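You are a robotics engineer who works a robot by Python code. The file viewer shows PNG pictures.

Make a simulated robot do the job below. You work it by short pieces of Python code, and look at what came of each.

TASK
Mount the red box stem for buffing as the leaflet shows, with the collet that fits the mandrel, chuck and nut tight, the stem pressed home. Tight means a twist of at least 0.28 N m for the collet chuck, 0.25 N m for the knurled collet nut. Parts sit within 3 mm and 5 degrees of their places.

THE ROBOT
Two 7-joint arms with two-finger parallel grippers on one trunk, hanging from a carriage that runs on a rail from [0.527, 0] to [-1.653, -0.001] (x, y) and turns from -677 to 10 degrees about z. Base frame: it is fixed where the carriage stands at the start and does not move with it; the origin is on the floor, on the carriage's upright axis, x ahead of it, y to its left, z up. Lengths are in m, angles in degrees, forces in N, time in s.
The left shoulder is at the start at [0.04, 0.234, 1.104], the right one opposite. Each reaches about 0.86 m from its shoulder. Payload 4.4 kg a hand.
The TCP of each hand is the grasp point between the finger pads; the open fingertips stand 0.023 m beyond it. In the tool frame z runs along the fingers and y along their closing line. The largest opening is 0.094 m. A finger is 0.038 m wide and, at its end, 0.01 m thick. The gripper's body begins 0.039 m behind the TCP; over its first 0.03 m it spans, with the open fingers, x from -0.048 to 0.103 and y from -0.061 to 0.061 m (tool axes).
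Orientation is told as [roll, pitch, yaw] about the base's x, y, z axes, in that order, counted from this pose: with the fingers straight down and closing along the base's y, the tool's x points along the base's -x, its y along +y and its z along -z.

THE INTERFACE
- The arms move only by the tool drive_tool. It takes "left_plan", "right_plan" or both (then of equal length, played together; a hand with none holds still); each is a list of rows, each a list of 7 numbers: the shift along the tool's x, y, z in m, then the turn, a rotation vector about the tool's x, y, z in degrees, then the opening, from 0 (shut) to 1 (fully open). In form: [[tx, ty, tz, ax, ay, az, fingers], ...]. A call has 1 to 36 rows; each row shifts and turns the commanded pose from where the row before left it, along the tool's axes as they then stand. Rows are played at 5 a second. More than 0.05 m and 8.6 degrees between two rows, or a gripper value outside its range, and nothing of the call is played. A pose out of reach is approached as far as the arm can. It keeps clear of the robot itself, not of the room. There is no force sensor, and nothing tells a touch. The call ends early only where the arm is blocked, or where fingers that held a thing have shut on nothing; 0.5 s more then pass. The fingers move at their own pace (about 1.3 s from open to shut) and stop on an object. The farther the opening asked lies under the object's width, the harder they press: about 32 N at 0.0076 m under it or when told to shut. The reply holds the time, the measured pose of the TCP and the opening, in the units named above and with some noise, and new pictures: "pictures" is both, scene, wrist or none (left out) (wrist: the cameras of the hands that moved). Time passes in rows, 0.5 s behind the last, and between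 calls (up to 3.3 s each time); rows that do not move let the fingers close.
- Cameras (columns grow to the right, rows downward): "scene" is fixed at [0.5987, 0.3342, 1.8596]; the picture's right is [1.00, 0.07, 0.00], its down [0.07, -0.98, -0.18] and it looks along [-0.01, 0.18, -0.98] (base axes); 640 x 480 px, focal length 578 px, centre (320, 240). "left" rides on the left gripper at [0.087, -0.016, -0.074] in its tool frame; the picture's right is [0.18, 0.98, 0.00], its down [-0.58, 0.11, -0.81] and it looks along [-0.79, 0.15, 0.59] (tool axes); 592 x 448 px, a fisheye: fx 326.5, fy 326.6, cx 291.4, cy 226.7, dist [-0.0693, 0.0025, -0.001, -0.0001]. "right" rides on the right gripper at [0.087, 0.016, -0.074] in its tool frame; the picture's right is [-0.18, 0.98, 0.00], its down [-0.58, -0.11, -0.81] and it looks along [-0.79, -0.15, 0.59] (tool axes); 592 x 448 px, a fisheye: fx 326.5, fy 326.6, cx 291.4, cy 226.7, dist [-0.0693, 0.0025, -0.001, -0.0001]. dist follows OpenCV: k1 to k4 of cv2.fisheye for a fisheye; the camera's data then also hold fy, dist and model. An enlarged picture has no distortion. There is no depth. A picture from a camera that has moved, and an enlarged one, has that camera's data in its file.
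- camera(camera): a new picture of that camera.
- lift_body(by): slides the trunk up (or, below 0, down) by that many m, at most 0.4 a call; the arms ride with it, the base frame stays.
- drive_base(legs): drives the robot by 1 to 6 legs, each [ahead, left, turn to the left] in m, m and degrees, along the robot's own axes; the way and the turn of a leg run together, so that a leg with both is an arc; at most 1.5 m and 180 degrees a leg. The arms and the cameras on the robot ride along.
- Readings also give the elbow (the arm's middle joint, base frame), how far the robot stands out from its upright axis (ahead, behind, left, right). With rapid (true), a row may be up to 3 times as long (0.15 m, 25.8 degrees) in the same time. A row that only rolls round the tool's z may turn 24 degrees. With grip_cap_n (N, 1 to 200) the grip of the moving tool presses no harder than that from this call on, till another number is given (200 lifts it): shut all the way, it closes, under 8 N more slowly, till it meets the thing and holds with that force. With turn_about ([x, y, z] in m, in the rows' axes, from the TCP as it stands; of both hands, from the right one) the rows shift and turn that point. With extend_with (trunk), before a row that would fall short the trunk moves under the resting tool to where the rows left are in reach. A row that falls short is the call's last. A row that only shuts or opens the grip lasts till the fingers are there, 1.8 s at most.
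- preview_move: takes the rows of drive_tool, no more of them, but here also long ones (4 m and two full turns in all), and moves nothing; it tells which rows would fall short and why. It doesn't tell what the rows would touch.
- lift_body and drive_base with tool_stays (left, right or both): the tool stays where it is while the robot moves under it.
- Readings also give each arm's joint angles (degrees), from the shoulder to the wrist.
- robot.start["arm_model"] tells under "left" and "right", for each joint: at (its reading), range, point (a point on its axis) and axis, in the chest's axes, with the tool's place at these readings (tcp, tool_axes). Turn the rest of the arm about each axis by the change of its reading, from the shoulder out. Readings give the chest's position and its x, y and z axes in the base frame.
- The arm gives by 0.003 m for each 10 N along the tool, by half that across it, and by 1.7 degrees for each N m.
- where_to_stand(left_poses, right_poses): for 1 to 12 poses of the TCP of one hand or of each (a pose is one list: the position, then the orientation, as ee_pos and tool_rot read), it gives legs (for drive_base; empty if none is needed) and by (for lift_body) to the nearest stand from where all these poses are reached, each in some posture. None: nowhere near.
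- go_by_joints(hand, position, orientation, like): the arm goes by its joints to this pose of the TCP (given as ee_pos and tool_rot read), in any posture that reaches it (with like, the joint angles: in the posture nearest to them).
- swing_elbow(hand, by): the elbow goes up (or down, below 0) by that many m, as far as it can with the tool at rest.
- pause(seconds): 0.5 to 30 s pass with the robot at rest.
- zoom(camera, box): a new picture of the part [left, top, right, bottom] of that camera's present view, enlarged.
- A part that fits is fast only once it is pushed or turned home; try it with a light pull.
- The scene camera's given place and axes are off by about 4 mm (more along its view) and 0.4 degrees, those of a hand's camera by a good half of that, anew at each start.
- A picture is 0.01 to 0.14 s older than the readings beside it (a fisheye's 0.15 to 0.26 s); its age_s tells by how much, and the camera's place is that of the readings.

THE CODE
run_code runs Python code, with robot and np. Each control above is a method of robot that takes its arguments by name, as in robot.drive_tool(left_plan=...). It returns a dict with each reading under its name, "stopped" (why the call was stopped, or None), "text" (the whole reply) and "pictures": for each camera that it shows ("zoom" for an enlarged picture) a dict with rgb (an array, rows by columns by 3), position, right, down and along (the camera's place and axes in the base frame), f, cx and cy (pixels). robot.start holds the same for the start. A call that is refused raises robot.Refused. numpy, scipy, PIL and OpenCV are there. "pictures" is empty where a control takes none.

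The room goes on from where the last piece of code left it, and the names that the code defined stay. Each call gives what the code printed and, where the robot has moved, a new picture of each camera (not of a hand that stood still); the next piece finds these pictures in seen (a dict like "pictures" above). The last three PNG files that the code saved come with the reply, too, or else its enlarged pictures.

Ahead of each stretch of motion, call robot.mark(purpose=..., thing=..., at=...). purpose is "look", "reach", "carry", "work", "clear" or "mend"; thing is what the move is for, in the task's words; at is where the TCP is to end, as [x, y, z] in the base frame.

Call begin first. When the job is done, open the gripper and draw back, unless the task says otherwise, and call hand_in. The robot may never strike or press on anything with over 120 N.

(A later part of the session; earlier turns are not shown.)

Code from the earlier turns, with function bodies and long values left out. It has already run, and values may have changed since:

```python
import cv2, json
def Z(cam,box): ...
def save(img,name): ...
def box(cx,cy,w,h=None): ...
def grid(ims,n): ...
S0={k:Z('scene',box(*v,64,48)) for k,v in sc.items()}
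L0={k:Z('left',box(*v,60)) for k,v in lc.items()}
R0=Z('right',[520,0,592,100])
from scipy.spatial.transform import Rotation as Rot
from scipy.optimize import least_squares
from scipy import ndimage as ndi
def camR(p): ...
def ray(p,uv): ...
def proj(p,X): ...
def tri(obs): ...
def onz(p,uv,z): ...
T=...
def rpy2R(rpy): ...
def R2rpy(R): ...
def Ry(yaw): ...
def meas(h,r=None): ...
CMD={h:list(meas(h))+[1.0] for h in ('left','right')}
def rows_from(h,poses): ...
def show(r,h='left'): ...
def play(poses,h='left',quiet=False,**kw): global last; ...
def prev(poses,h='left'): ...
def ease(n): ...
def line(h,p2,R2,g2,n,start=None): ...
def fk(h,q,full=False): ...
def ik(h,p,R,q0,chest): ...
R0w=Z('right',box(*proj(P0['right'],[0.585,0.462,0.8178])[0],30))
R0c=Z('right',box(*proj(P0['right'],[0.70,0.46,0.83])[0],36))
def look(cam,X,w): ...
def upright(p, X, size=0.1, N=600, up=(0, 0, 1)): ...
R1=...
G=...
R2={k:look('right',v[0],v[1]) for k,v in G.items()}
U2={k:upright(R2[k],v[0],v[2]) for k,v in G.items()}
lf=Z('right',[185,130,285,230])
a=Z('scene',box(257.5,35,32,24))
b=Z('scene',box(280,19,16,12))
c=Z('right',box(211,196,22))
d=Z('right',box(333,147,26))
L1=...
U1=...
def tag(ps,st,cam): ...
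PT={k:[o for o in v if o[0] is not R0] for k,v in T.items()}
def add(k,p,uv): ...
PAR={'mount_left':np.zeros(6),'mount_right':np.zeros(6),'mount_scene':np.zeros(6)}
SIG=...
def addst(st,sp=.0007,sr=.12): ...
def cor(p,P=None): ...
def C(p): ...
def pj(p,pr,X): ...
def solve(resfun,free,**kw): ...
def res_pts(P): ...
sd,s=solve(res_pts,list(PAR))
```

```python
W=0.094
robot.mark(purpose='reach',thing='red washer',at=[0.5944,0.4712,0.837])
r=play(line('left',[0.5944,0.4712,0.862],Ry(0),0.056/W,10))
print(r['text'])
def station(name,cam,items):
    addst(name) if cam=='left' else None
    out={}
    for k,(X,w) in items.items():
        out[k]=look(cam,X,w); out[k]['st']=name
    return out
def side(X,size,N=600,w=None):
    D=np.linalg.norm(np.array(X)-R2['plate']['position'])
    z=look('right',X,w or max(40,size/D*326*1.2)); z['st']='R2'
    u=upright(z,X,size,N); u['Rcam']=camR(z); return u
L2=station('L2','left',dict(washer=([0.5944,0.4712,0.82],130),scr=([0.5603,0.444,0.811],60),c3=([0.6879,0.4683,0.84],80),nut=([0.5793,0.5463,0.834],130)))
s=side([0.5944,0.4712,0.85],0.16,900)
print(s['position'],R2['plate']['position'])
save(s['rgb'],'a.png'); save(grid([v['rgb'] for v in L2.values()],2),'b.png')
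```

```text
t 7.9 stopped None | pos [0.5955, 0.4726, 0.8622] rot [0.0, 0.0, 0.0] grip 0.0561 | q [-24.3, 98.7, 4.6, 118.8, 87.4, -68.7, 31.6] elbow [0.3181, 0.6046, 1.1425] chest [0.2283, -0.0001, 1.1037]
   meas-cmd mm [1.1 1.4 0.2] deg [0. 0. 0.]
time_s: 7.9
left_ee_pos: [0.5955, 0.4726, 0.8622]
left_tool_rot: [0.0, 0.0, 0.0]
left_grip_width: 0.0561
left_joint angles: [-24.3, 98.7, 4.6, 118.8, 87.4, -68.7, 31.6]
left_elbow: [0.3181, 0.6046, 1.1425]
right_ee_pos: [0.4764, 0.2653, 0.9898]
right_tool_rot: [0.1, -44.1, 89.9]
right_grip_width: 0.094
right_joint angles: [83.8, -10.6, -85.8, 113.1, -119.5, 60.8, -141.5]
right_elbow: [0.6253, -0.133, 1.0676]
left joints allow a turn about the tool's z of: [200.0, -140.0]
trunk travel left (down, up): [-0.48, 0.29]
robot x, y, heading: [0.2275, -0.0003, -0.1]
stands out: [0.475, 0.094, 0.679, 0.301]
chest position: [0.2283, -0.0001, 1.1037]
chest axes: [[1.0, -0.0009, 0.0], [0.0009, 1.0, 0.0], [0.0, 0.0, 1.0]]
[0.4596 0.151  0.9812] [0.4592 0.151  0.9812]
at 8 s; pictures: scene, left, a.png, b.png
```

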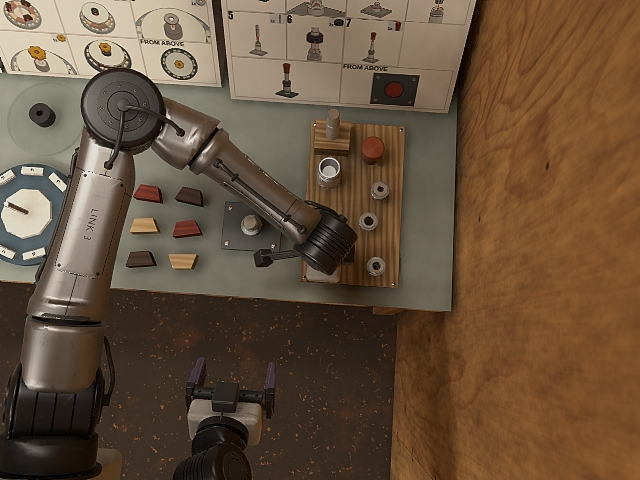

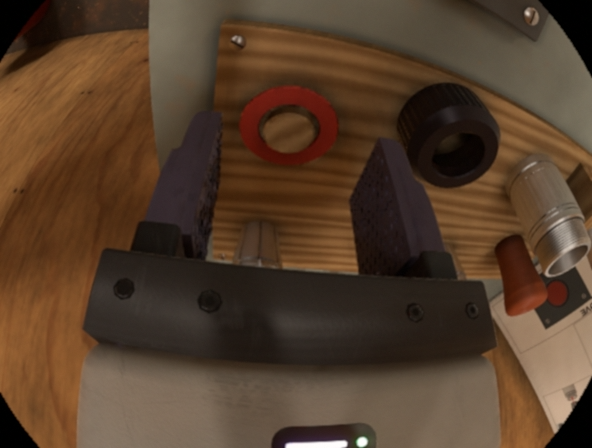

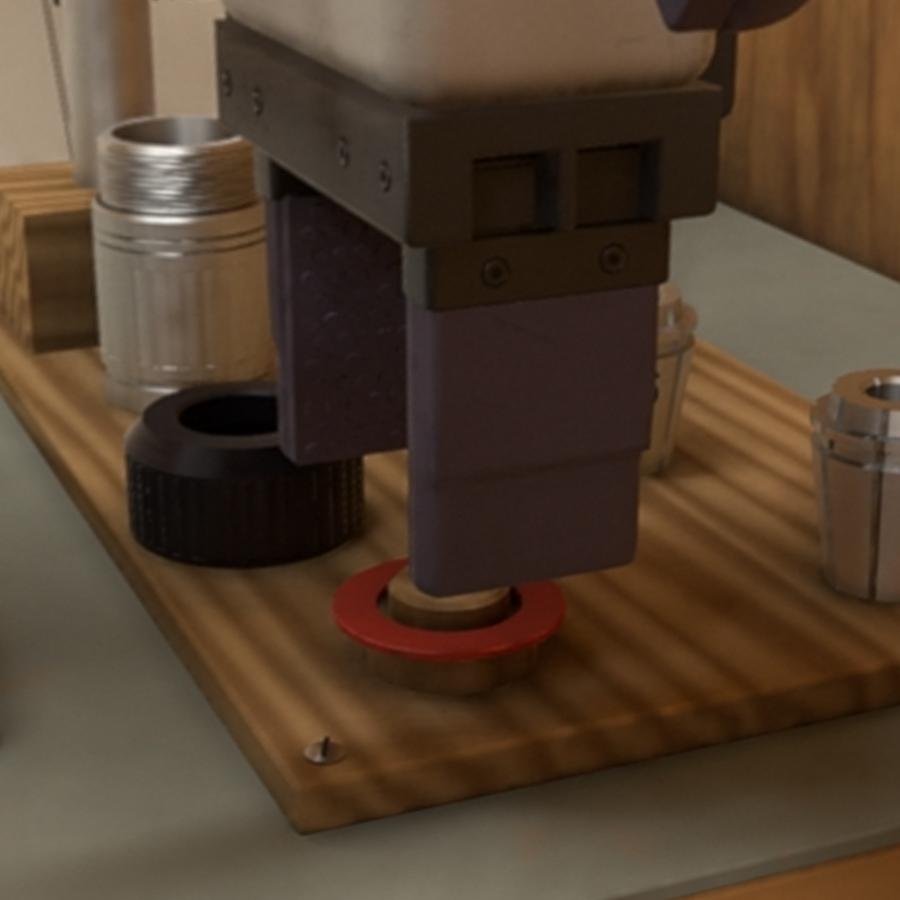

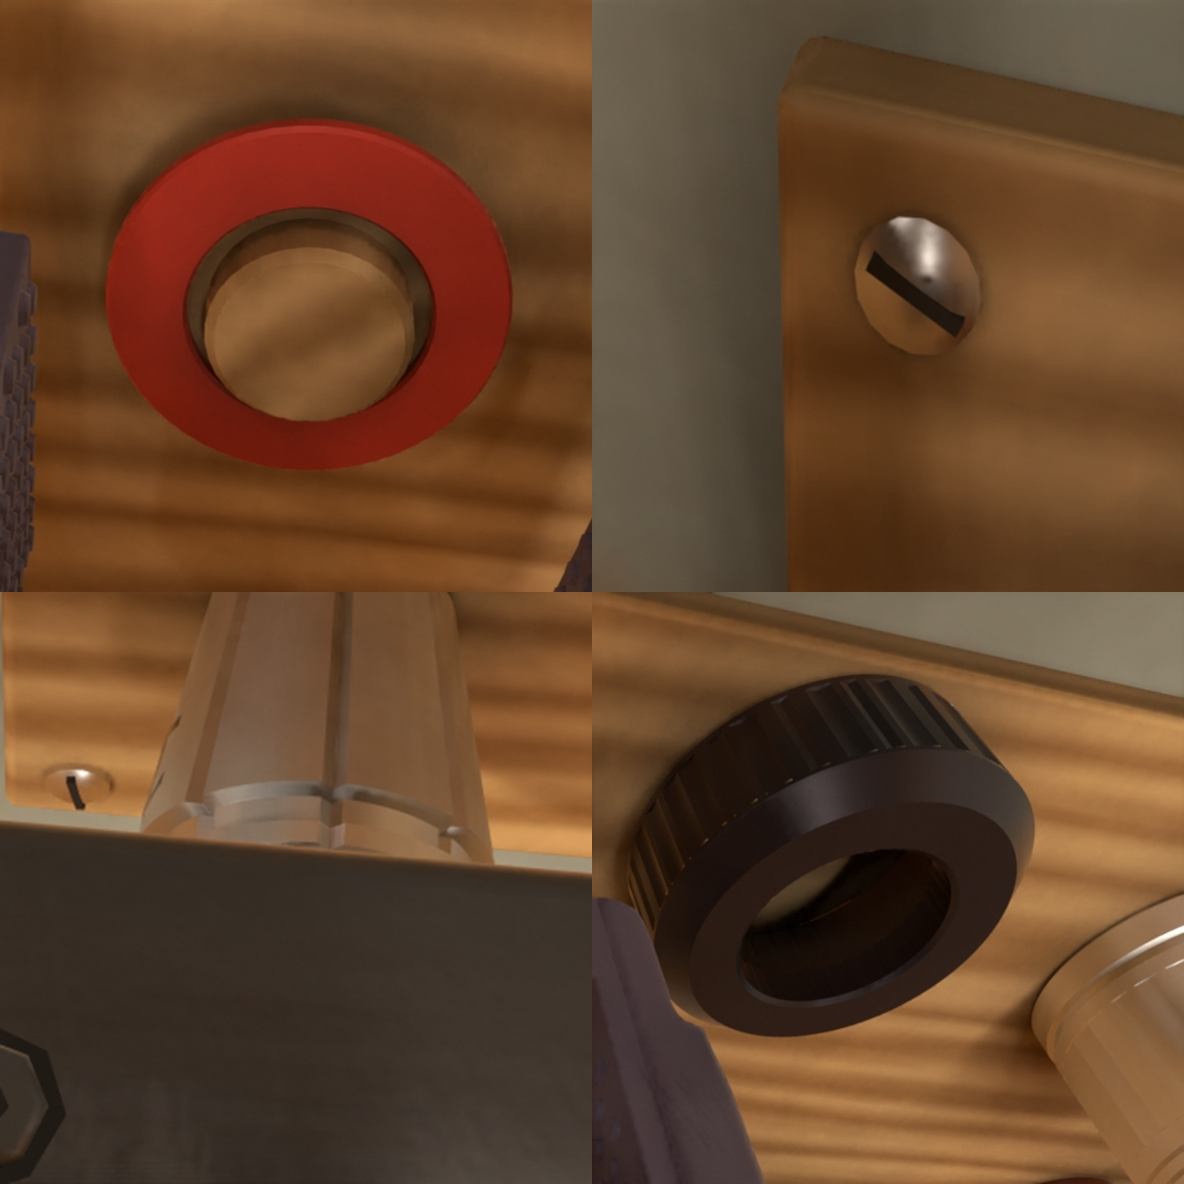

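```python
L2.update(station('L2','left',dict(scrD=(PAR['pt_scrD'],40),chuck=(PAR['pt_chuck'],56))))
fl=Z('left',[130,95,290,255]);fr=Z('left',[310,120,470,280]);rail=Z('left',[100,130,500,448]); tag([fl,fr,rail],'L2','left')
def draw(p,curves,col=(0,255,0),img=None):
    img=np.ascontiguousarray(p['rgb']).copy() if img is None else img
    pr=cor(p)
    for c in curves:
        uv=pj(p,pr,np.array(c))-0.5
        if len(uv)==1: cv2.drawMarker(img,tuple(int(round(a)) for a in uv[0]),col,cv2.MARKER_CROSS,14,1)
        else: cv2.polylines(img,[np.round(uv*16).astype(np.int32)],False,col,1,cv2.LINE_AA,4)
    return img
def circ(c,r,n=90,R=np.eye(3)):
    a=np.linspace(0,2*np.pi,n+1); return np.array(c)+r*np.c_[np.cos(a),np.sin(a),0*a]@R.T
def fingers(p,R,w):
    out=[]
    for sg in (1,-1):
        for y in (w/2,w/2+.01):
            out.append(p+np.array([[.019,sg*y,-.02],[.019,sg*y,.023],[-.019,sg*y,.023],[-.019,sg*y,-.02]])@R.T)
    return out
cv=fingers(*meas('left'),0.0561)+[circ(PAR['pt_washer'],.02125),[PAR['pt_bscr1']]]
save(draw(s,cv),'a.png'); save(grid([draw(fl,cv),draw(fr,cv),draw(L2['scrD'],[[PAR['pt_scrD']]]),draw(L2['washer'],cv)],2),'b.png'); save(rail['rgb'],'c.png')
```

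```text
at 8 s; pictures: a.png, b.png, c.png
```

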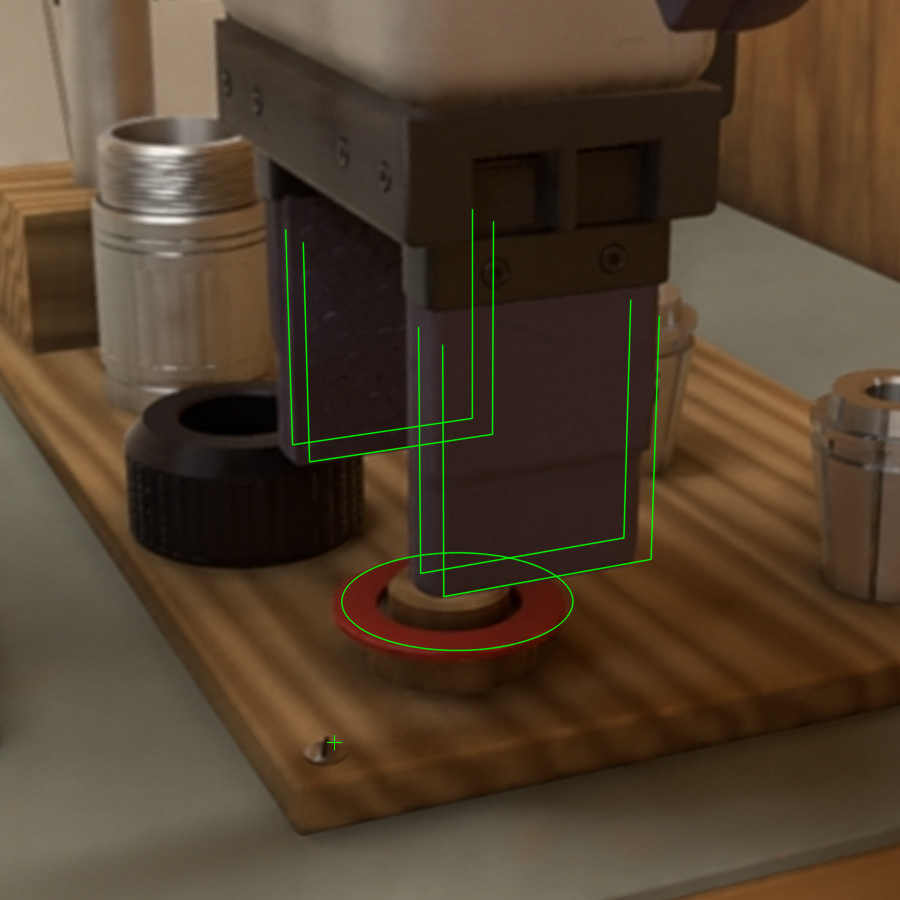

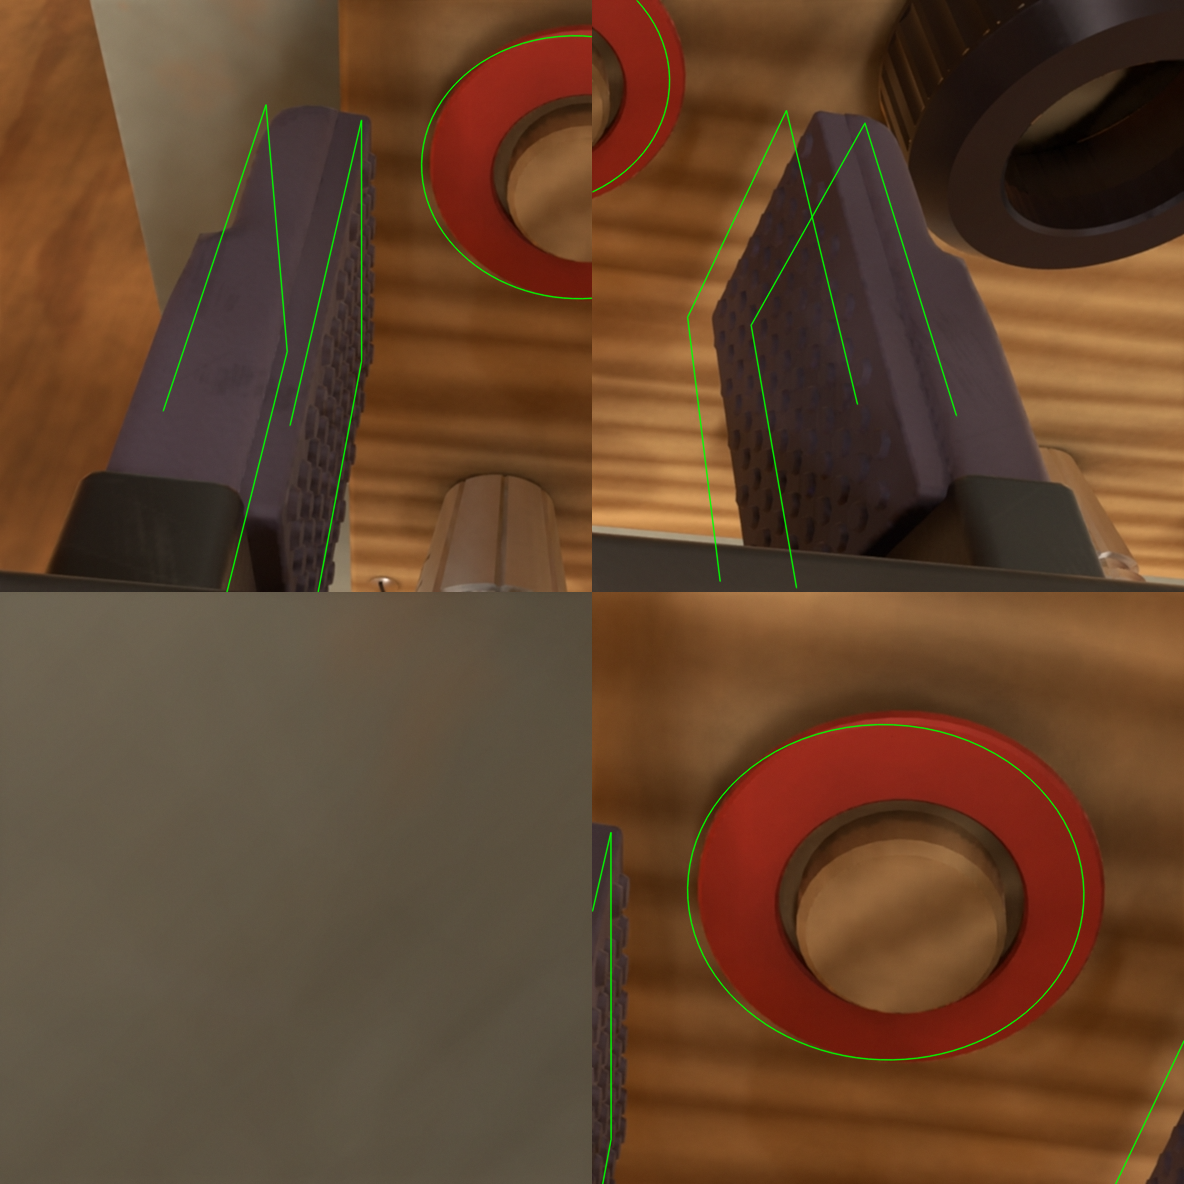

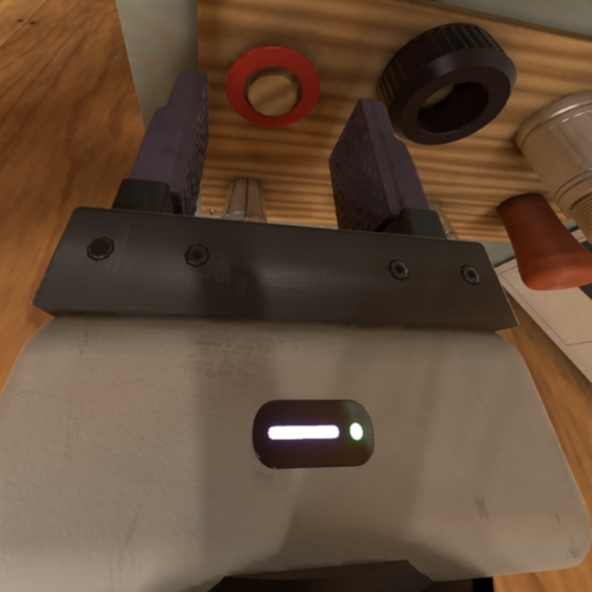

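```python
for p,t in [(L0['plate'],meas('left',robot.start)),(L1['c1'],L1['c1']['tcp']),(L2['washer'],L2['washer']['tcp'])]:
    print(t[1].T@(p['position']-t[0]),(t[1].T@camR(p)).T.ravel())
RS=[Z('left',box(u,v,40)) for u,v in [(124,288),(210,300),(415,312),(472,310)]]; tag(RS,'L2','left')
s2=side([0.58,0.455,0.895],0.09,900); s3=side([0.59,0.467,0.812],.08); s4=side([0.458,0.533,0.815],.15); s5=side([0.70,0.46,0.825],.09)
save(grid([x['rgb'] for x in RS],2),'a.png'); save(s2['rgb'],'b.png'); save(grid([s3['rgb'],s4['rgb'],s5['rgb']],2),'c.png')
```

```text
[ 0.0863 -0.015  -0.0749] [ 0.1842  0.9829  0.001  -0.5812  0.1098 -0.8063 -0.7926  0.148   0.5915]
[ 0.0863 -0.0164 -0.0754] [ 0.183   0.9831 -0.0017 -0.5814  0.1069 -0.8066 -0.7928  0.1486  0.5911]
[ 0.0877 -0.0156 -0.0753] [ 0.1848  0.9828 -0.0011 -0.5821  0.1085 -0.8059 -0.7919  0.1495  0.5921]
at 8 s; pictures: a.png, b.png, c.png
```

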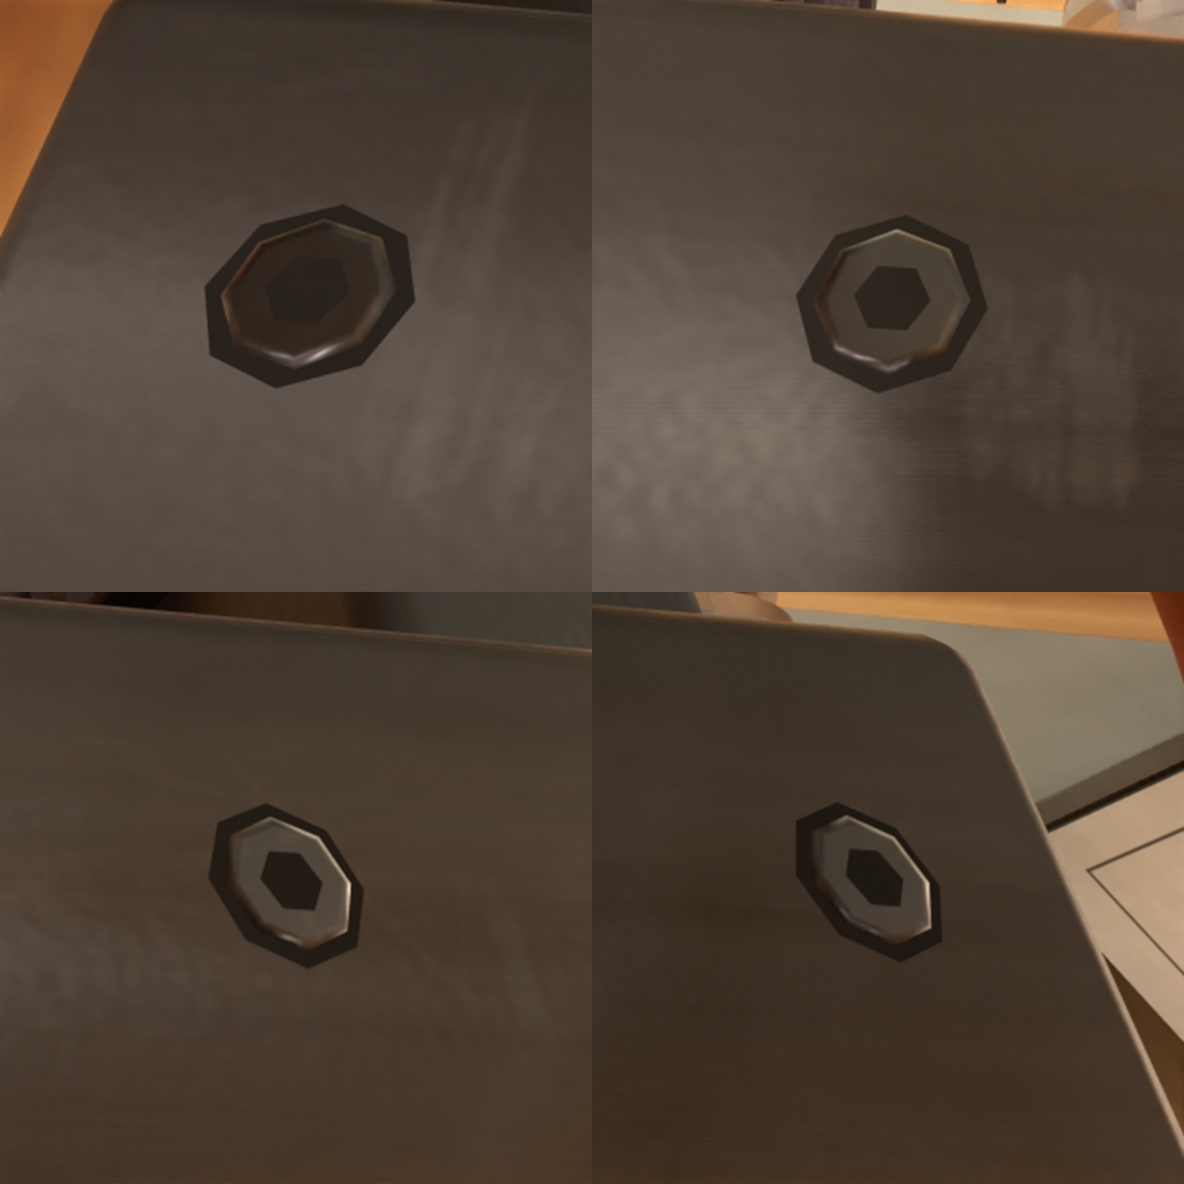

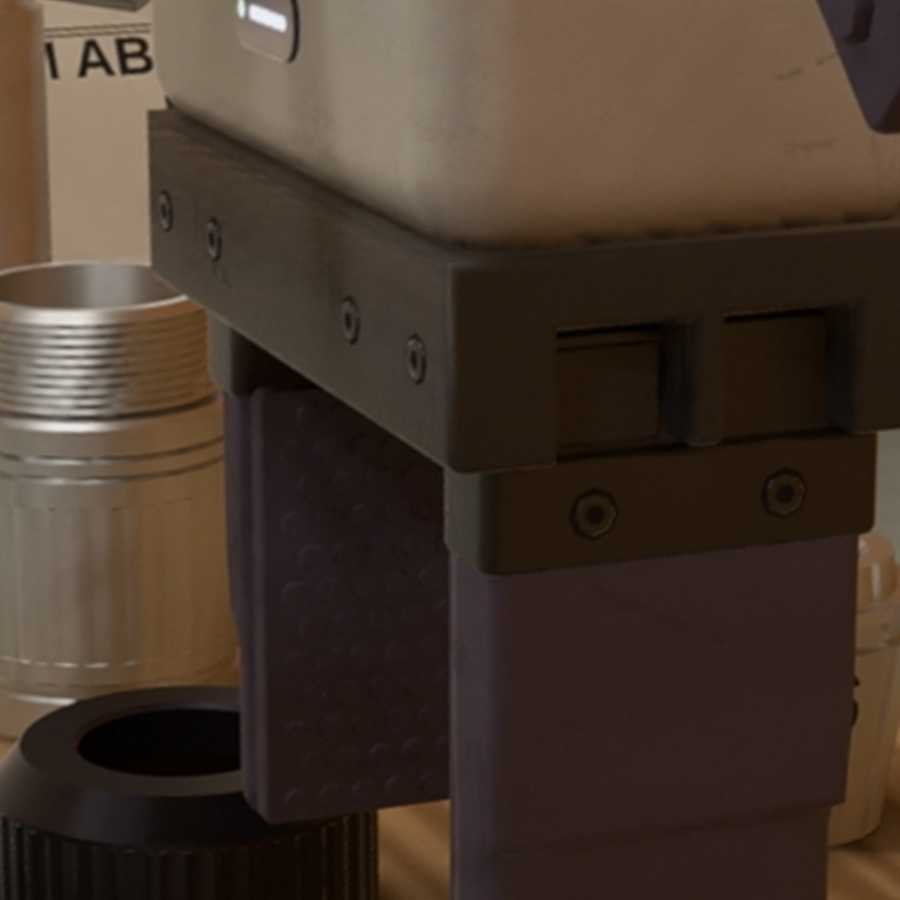

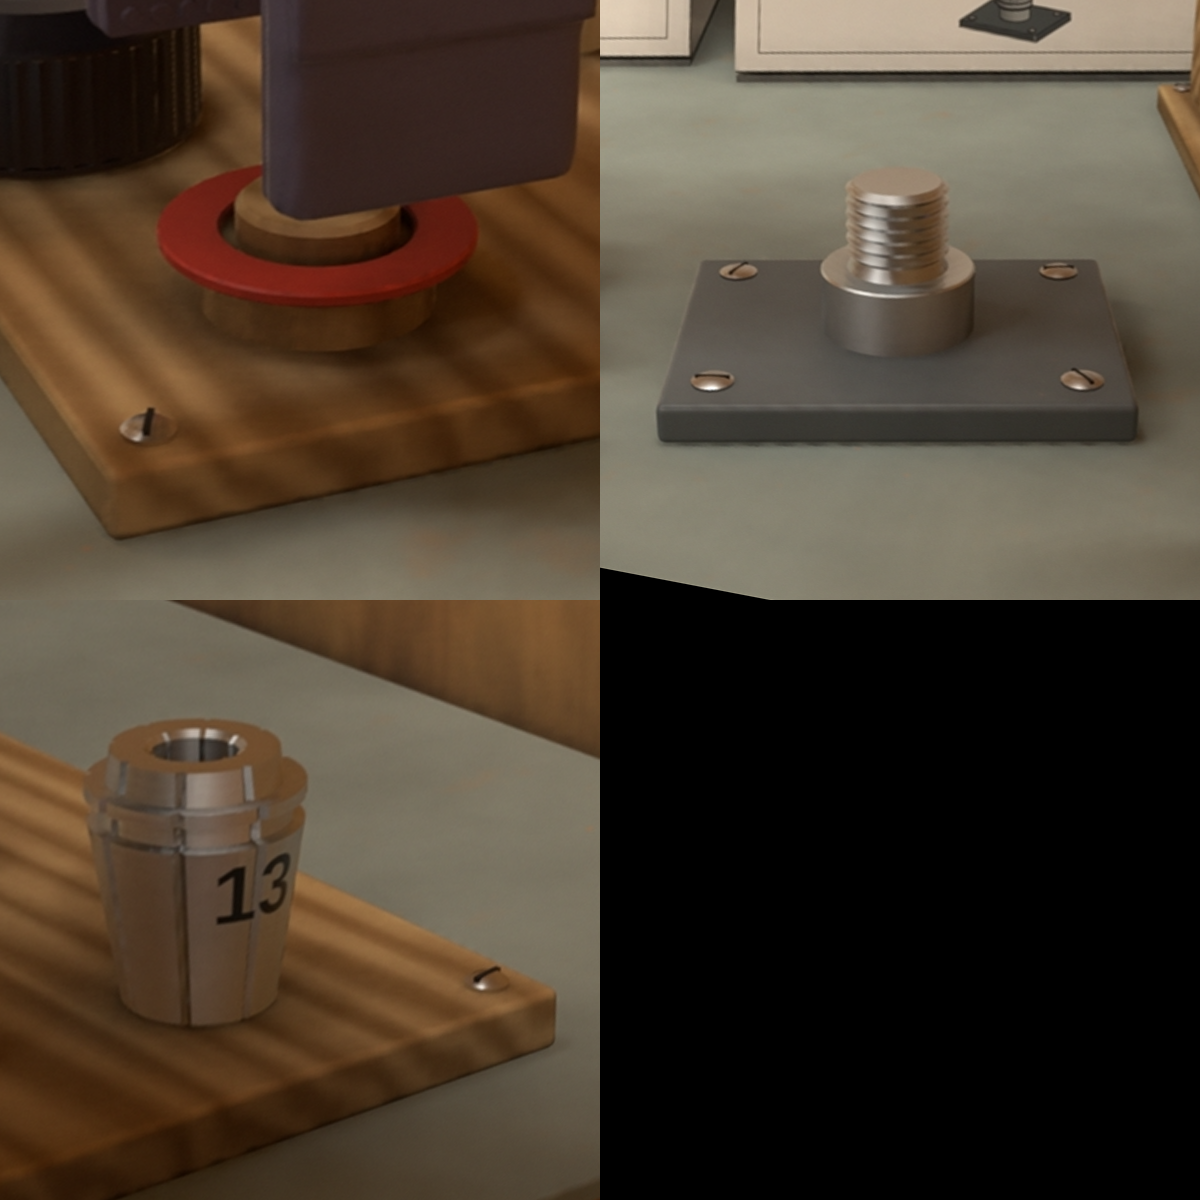

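```python
addst('R3'); tag([s,s2,s3,s4,s5],'R3','right')
for k,p,uv in [('bscr1',s3,(148,421)),('scrA',s4,(138,267.5)),('scrB',s4,(458,267.5)),('scrC',s4,(112,376)),('scrD',s4,(482,375)),('sp_top',s4,(298,182)),('bscr2',s5,(487,373)),('c3',s5,(196,146)),('chuck',s2,(85,286)),('bscr1',L2['scr'],(324,295)),('bscr2',L2['c3'],(76,201))]: add(k,p,uv)
MP=np.array([0.087,-0.016,-0.0745]); MR=np.array([0.184,0.983,0,-0.5816,0.1085,-0.8063,-0.7924,0.1487,0.5916]).reshape(3,3).T
u_,_,vt_=np.linalg.svd(MR); MR=u_@vt_
def toolpose(p,P=None):
    P=P or PAR
    sc_=P['st_'+p['st']]; R=Rot.from_rotvec(sc_[3:]).as_matrix()@p.get('Rcam',camR(p))@MR.T
    return np.array(p['position'])+sc_[:3]-R@MP,R
def edges(p,c,r,arc=(0,360),win=6,n=72,pol=0,R=np.eye(3),thr=2.0,chan=None):
    ph=np.radians(np.linspace(arc[0],arc[1],n,endpoint=False)); pr=cor(p)
    pts=lambda a:pj(p,pr,np.array(c)+r*np.c_[np.cos(a),np.sin(a),0*a]@R.T)
    uv=pts(ph); t=pts(ph+1e-3)-uv; t/=np.linalg.norm(t,axis=1)[:,None]; nn=np.c_[t[:,1],-t[:,0]]
    nn*=np.sign(np.sum(nn*(uv-pj(p,pr,np.array(c))),1))[:,None]
    ds=np.arange(-win,win+.01,.25); S=uv[:,None]+ds[None,:,None]*nn[:,None]-0.5
    im=ndi.gaussian_filter(np.asarray(p['rgb']).astype(float),(1,1,0))
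    pf=np.stack([ndi.map_coordinates(im[...,k],[S[...,1],S[...,0]],order=3,mode='nearest') for k in range(3)],-1)
    g=np.gradient(pf,.25,axis=1)
    g=g@np.array(chan) if chan is not None else (np.linalg.norm(g,axis=-1) if pol==0 else pol*g.sum(-1)/1.7)
    j=g.argmax(1); ok=(j>0)&(j<len(ds)-1)&(g.max(1)>thr)
    return dict(p=p,ph=ph[ok],uv=(uv+ds[j][:,None]*nn)[ok],n=nn[ok])
def eres(e,c,r,P=None,R=np.eye(3)):
    a=e['ph']; return np.sum((pj(e['p'],cor(e['p'],P),np.array(c)+r*np.c_[np.cos(a),np.sin(a),0*a]@R.T)-e['uv'])*e['n'],1)
def rob(x,c=1.0): return np.sign(x)*c*np.sqrt(np.log1p((x/c)**2))
PAR['rail']=np.array([.026,.043,.024,-.05]); PAR['carr']=np.array([.01,-.047,-.034]); SIG.pop('carr',None); PAR['wr']=np.array([.02125]); PAR['wz']=np.array([.8193])
def railpts(P):
    a,b,d,c=P['rail']; return np.array([[a,-b,c],[a,-d,c],[a,d,c],[a,b,c]])
STT={'L0':(L0['plate'],meas('left',robot.start)),'L1':(L1['c1'],L1['c1']['tcp']),'L2':(L2['washer'],L2['washer']['tcp'])}
def res_grip(P):
    tp,tR=toolpose(L2['washer'],P); X=tp+railpts(P)@tR.T; out=[]
    for x,p,uv,uv2 in zip(X,RS,[(308,289),(300,298),(291,289),(283,285)],[(415,359),(349,320),(213,239),(164,211)]):
        out+= [(pj(p,cor(p,P),x)[0]-uv)/1.5,(pj(s2,cor(s2,P),x)[0]-uv2)/1.0]
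    e,f,g=P['carr']
    out.append((pj(s2,cor(s2,P),tp+np.array([[e,f,g],[-e,f,g]])@tR.T)-[(595,514),(785,494)]).ravel())
    for p,t in STT.values():
        a,b=toolpose(p,P); out+=[(a-t[0])/.0007]
    return np.concatenate(out)
EW=[]
def res_all(P):
    return np.concatenate([res_pts(P),res_grip(P)]+[rob(eres(e,np.r_[P['pt_washer'][:2],P['wz']],P['wr'][0],P))*0.25 for e in EW])
for it,win in enumerate((0,14,5)):
    if win: EW=[edges(p,np.r_[PAR['pt_washer'][:2],PAR['wz']],PAR['wr'][0],win=win,chan=(-.5,1,0)) for p in (S0['washer'],L0['washer'],L2['washer'],U1['washer'],U2['washer'],R0w)]
    sd,sol=solve(res_all,list(PAR))
print(np.sqrt(np.mean(sol.fun**2)),np.abs(sol.fun).max())
for k in PAR: print(k,np.round(PAR[k]*1000,1),np.round(sd[k],1))
tp,tR=toolpose(L2['washer']); print(tp,R2rpy(tR))
cv=fingers(tp,tR,0.0561)+[circ(np.r_[PAR['pt_washer'][:2],PAR['wz']],PAR['wr'][0]),[PAR['pt_bscr1']]]
save(draw(s,cv),'a.png'); save(grid([draw(fl,cv),draw(fr,cv)],2),'b.png')
```

```text
0.558430641658476 2.015164237091216
mount_left [-1.3 -1.1  3.1 -3.2  2.  -0.2] [0.2 1.3 0.9 1.4 1.4 0.7]
mount_right [ 0.6  1.3 -2.1  2.5 -1.9  3.5] [0.9 1.3 0.7 1.3 1.6 1.3]
mount_scene [ 0.2  4.1 -4.1 -3.9 -2.6 -3. ] [2.3 2.7 2.1 2.6 2.1 1.5]
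st_L0 [-0.5 -0.2  0.2  1.8  0.4  0.1] [0.4 0.5 0.5 1.3 1.4 1.3]
st_L1 [-0.2  0.4 -0.7  0.2  1.9  1.1] [0.4 0.4 0.4 1.3 1.5 1.4]
st_R0 [-0.2  0.   0.1  0.2  0.1  0.7] [0.7 0.7 0.6 1.8 1.8 1.7]
st_R1 [ 0.5 -0.3 -0.6 -3.6  3.3 -3.2] [0.6 0.6 0.6 1.4 1.4 1.4]
st_R2 [-0.8  0.1  0.3  1.3 -0.2  1.6] [0.5 0.5 0.5 1.3 1.2 1.3]
pt_sp_top [456.7 530.2 847.8] [1.  0.5 1.2]
pt_scrA [413.5 563.2 811.9] [1.  0.5 1.3]
pt_scrB [499.7 563.4 811.8] [1.  0.5 1.3]
pt_scrC [413.6 497.  811.8] [1.  0.5 1.3]
pt_scrD [499.7 497.3 811.9] [1.  0.5 1.3]
pt_washer [594.  470.3 820.6] [1.  0.5 1.3]
pt_peg [593.8 470.2 824.4] [1.  0.5 1.3]
pt_bscr1 [560.  443.2 811.8] [1.  0.4 1.3]
pt_bscr2 [724.3 443.6 811.9] [1.1 0.5 1.3]
pt_nut [578.8 545.2 834.7] [1.  0.5 1.3]
pt_chuck [591.9 633.7 876. ] [1.1 0.6 1.3]
pt_c1 [687.  607.9 850.2] [1.1 0.6 1.3]
pt_c2 [669.1 547.7 850.2] [1.1 0.5 1.3]
pt_c3 [687.3 467.4 850.1] [1.1 0.5 1.3]
pt_mand [593.6 706.4 945.3] [1.1 0.7 1.3]
pt_bscr3 [723.6 737.8 811.9] [1.3 0.9 1.3]
st_L2 [ 0.5 -0.7 -0.7 -1.4 -1.6 -0.3] [0.4 0.4 0.4 1.5 1.4 1.3]
st_R3 [ 0.3  0.2  0.5  1.5 -1.3  0.5] [0.5 0.5 0.5 1.3 1.3 1.3]
rail [ 27.3  39.5  21.7 -48.5] [1.  0.2 0.1 1.3]
carr [ 10.1 -41.8 -32.2] [0.1 2.1 1.6]
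wr [-2286.4] [0.]
wz [-12989.2] [0.]
[0.5954 0.4723 0.8624] [-0.0398 -0.0481  0.0231]
at 8 s; pictures: a.png, b.png
```

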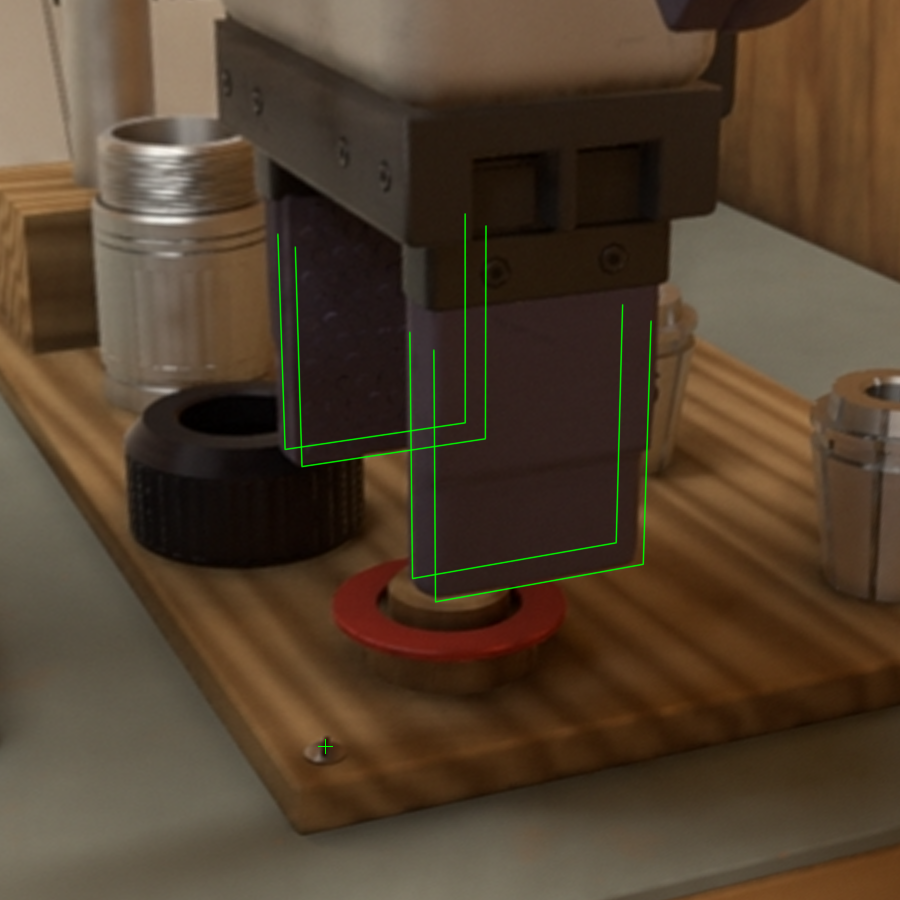

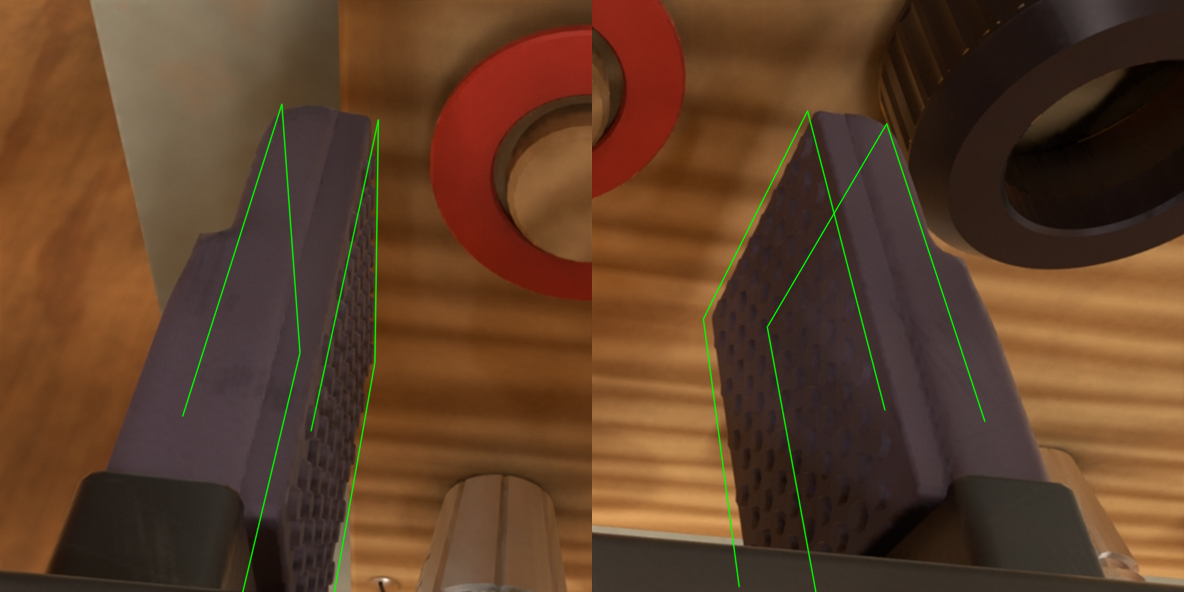

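```python
PAR['wr']=np.array([.02125]); PAR['wz']=np.array([.820])
for win in (12,4):
    EW=[edges(p,np.r_[PAR['pt_washer'][:2],PAR['wz']],PAR['wr'][0],win=win,chan=(-.5,1,0)) for p in (S0['washer'],L0['washer'],L2['washer'],U1['washer'],U2['washer'],R0w)]
    sd,sol=solve(res_all,list(PAR))
print(np.sqrt(np.mean(sol.fun**2)),PAR['wr'],PAR['wz'],PAR['pt_washer'],PAR['pt_sp_top'],PAR['mount_left']*1000)
tp,tR=toolpose(L2['washer']); print(tp,R2rpy(tR))
assert np.linalg.norm(PAR['pt_washer']-[.594,.4703,.8206])<.002
CMD['left'][0]=tp.copy()
tgt=np.r_[PAR['pt_washer'][:2],PAR['wz'][0]+0.0165]
robot.mark(purpose='reach',thing='red washer',at=tgt.tolist())
r=play(line('left',tgt,Ry(0),0.052/W,4)+[(tgt,Ry(0),0.0)],grip_cap_n=12)
s=side([0.5944,0.4712,0.83],0.10,700); save(s['rgb'],'a.png')
```

```text
0.38572787836567335 [0.0216] [0.8204] [0.594  0.4703 0.8205] [0.4567 0.5303 0.8477] [-1.3443 -1.0791  3.2325 -3.0255  1.8827 -0.0901]
[0.5954 0.4723 0.8624] [-0.0342 -0.0477  0.0143]
t 10.6 stopped None | pos [0.5923, 0.4699, 0.8373] rot [0.0, 0.0, 0.0] grip 0.042 | q [-32.3, 100.8, 6.9, 118.3, 85.8, -62.9, 33.1] elbow [0.3319, 0.6005, 1.1492] chest [0.2283, -0.0001, 1.1037]
   meas-cmd mm [-1.74 -0.4   0.36] deg [0. 0. 0.]
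at 11 s; pictures: scene, left, a.png
```

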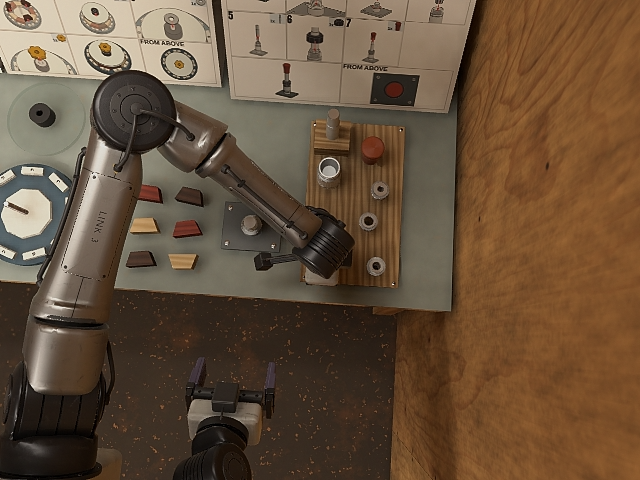

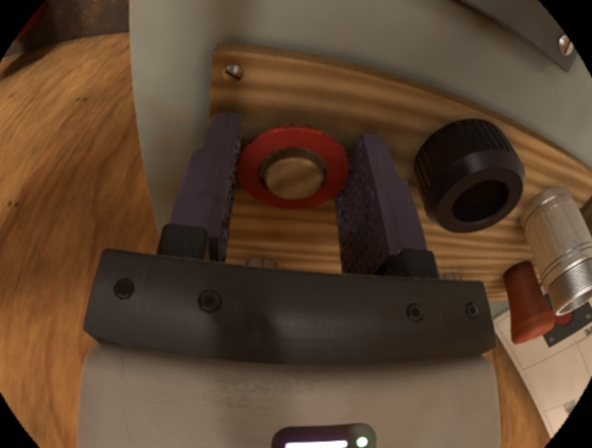

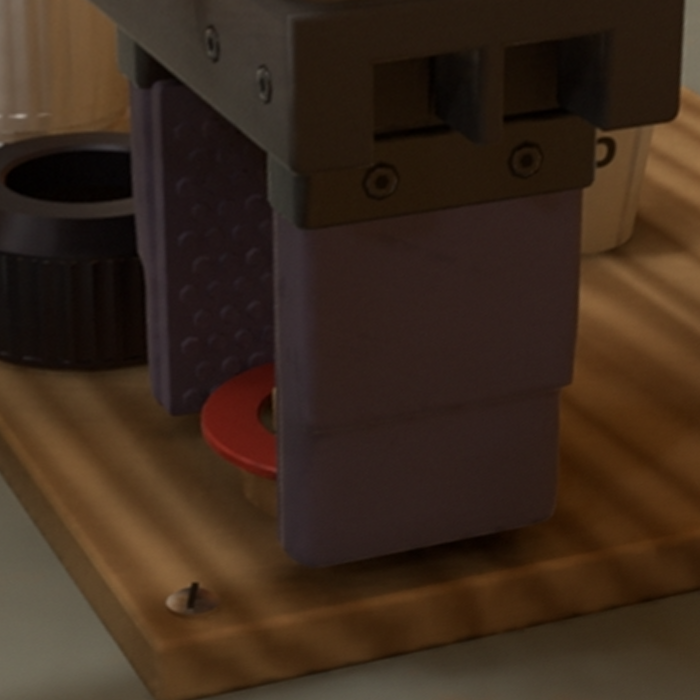

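```python
from scipy.interpolate import BSpline
L3=station('L3','left',dict(washer=([0.594,0.4703,0.82],140),scr=(PAR['pt_bscr1'],60)))
def curve(pts,n,yaw0=None,yaw1=None,g=None,g1=None,turn=(0,1),gat=(0,1),rad=0.03):
    # polyline with rounded corners, eased; yaw and opening change on the way
    pts=[np.array(p,float) for p in pts]; D=[pts[0]]
    for a,b,c in zip(pts,pts[1:],pts[2:]):
        l1=np.linalg.norm(b-a);l2=np.linalg.norm(c-b)
        p1=b+(a-b)/l1*min(rad,l1*.5);p2=b+(c-b)/l2*min(rad,l2*.5)
        D+=[(1-t)**2*p1+2*t*(1-t)*b+t*t*p2 for t in np.linspace(0,1,12)]
    D=np.array(D+[pts[-1]]); L=np.r_[0,np.cumsum(np.linalg.norm(np.diff(D,axis=0),axis=1))]
    t=np.arange(1,n+1)/n; ss=0.15*t+0.85*(t*t*(3-2*t))
    out=[]
    for ti,si in zip(t,ss):
        p=np.array([np.interp(si*L[-1],L,D[:,k]) for k in range(3)])
        a=np.clip((ti-turn[0])/(turn[1]-turn[0]),0,1); b=np.clip((ti-gat[0])/(gat[1]-gat[0]),0,1)
        out.append((p,Ry(yaw0+(yaw1-yaw0)*a),g if g1 is None else g+(g1-g)*b))
    return out
SP=PAR['pt_sp_top'].copy()
p0=CMD['left'][0]; tgt=np.r_[SP[:2],SP[2]+0.0165+0.009]
robot.mark(purpose='carry',thing='red washer',at=[SP[0],SP[1],0.843])
r=play(curve([p0,np.r_[p0[:2],0.885],np.r_[SP[:2],0.888],tgt],11,0,0,0.0))
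L4=station('L4','left',dict(washer=(SP+[0,0,.002],150),scrC=(PAR['pt_scrC'],60),scrA=(PAR['pt_scrA'],60),sp=(SP-[0,0,.015],130)))
s=side(SP,0.12,800)
save(s['rgb'],'a.png'); save(grid([draw(v,[[PAR['pt_scrC']],[PAR['pt_scrA']]]) for v in L4.values()],2),'b.png')
```

```text
t 13.4 stopped None | pos [0.455, 0.5308, 0.8726] rot [-0.2, 0.1, 0.1] grip 0.042 | q [14.5, 122.1, -57.0, 129.5, 94.4, -41.2, 17.1] elbow [0.2389, 0.5624, 1.2796] chest [0.2278, 0.0003, 1.1018]
   meas-cmd mm [-1.74  0.55 -0.63] deg [-0.2  0.1  0.1]
at 13 s; pictures: scene, left, a.png, b.png
```

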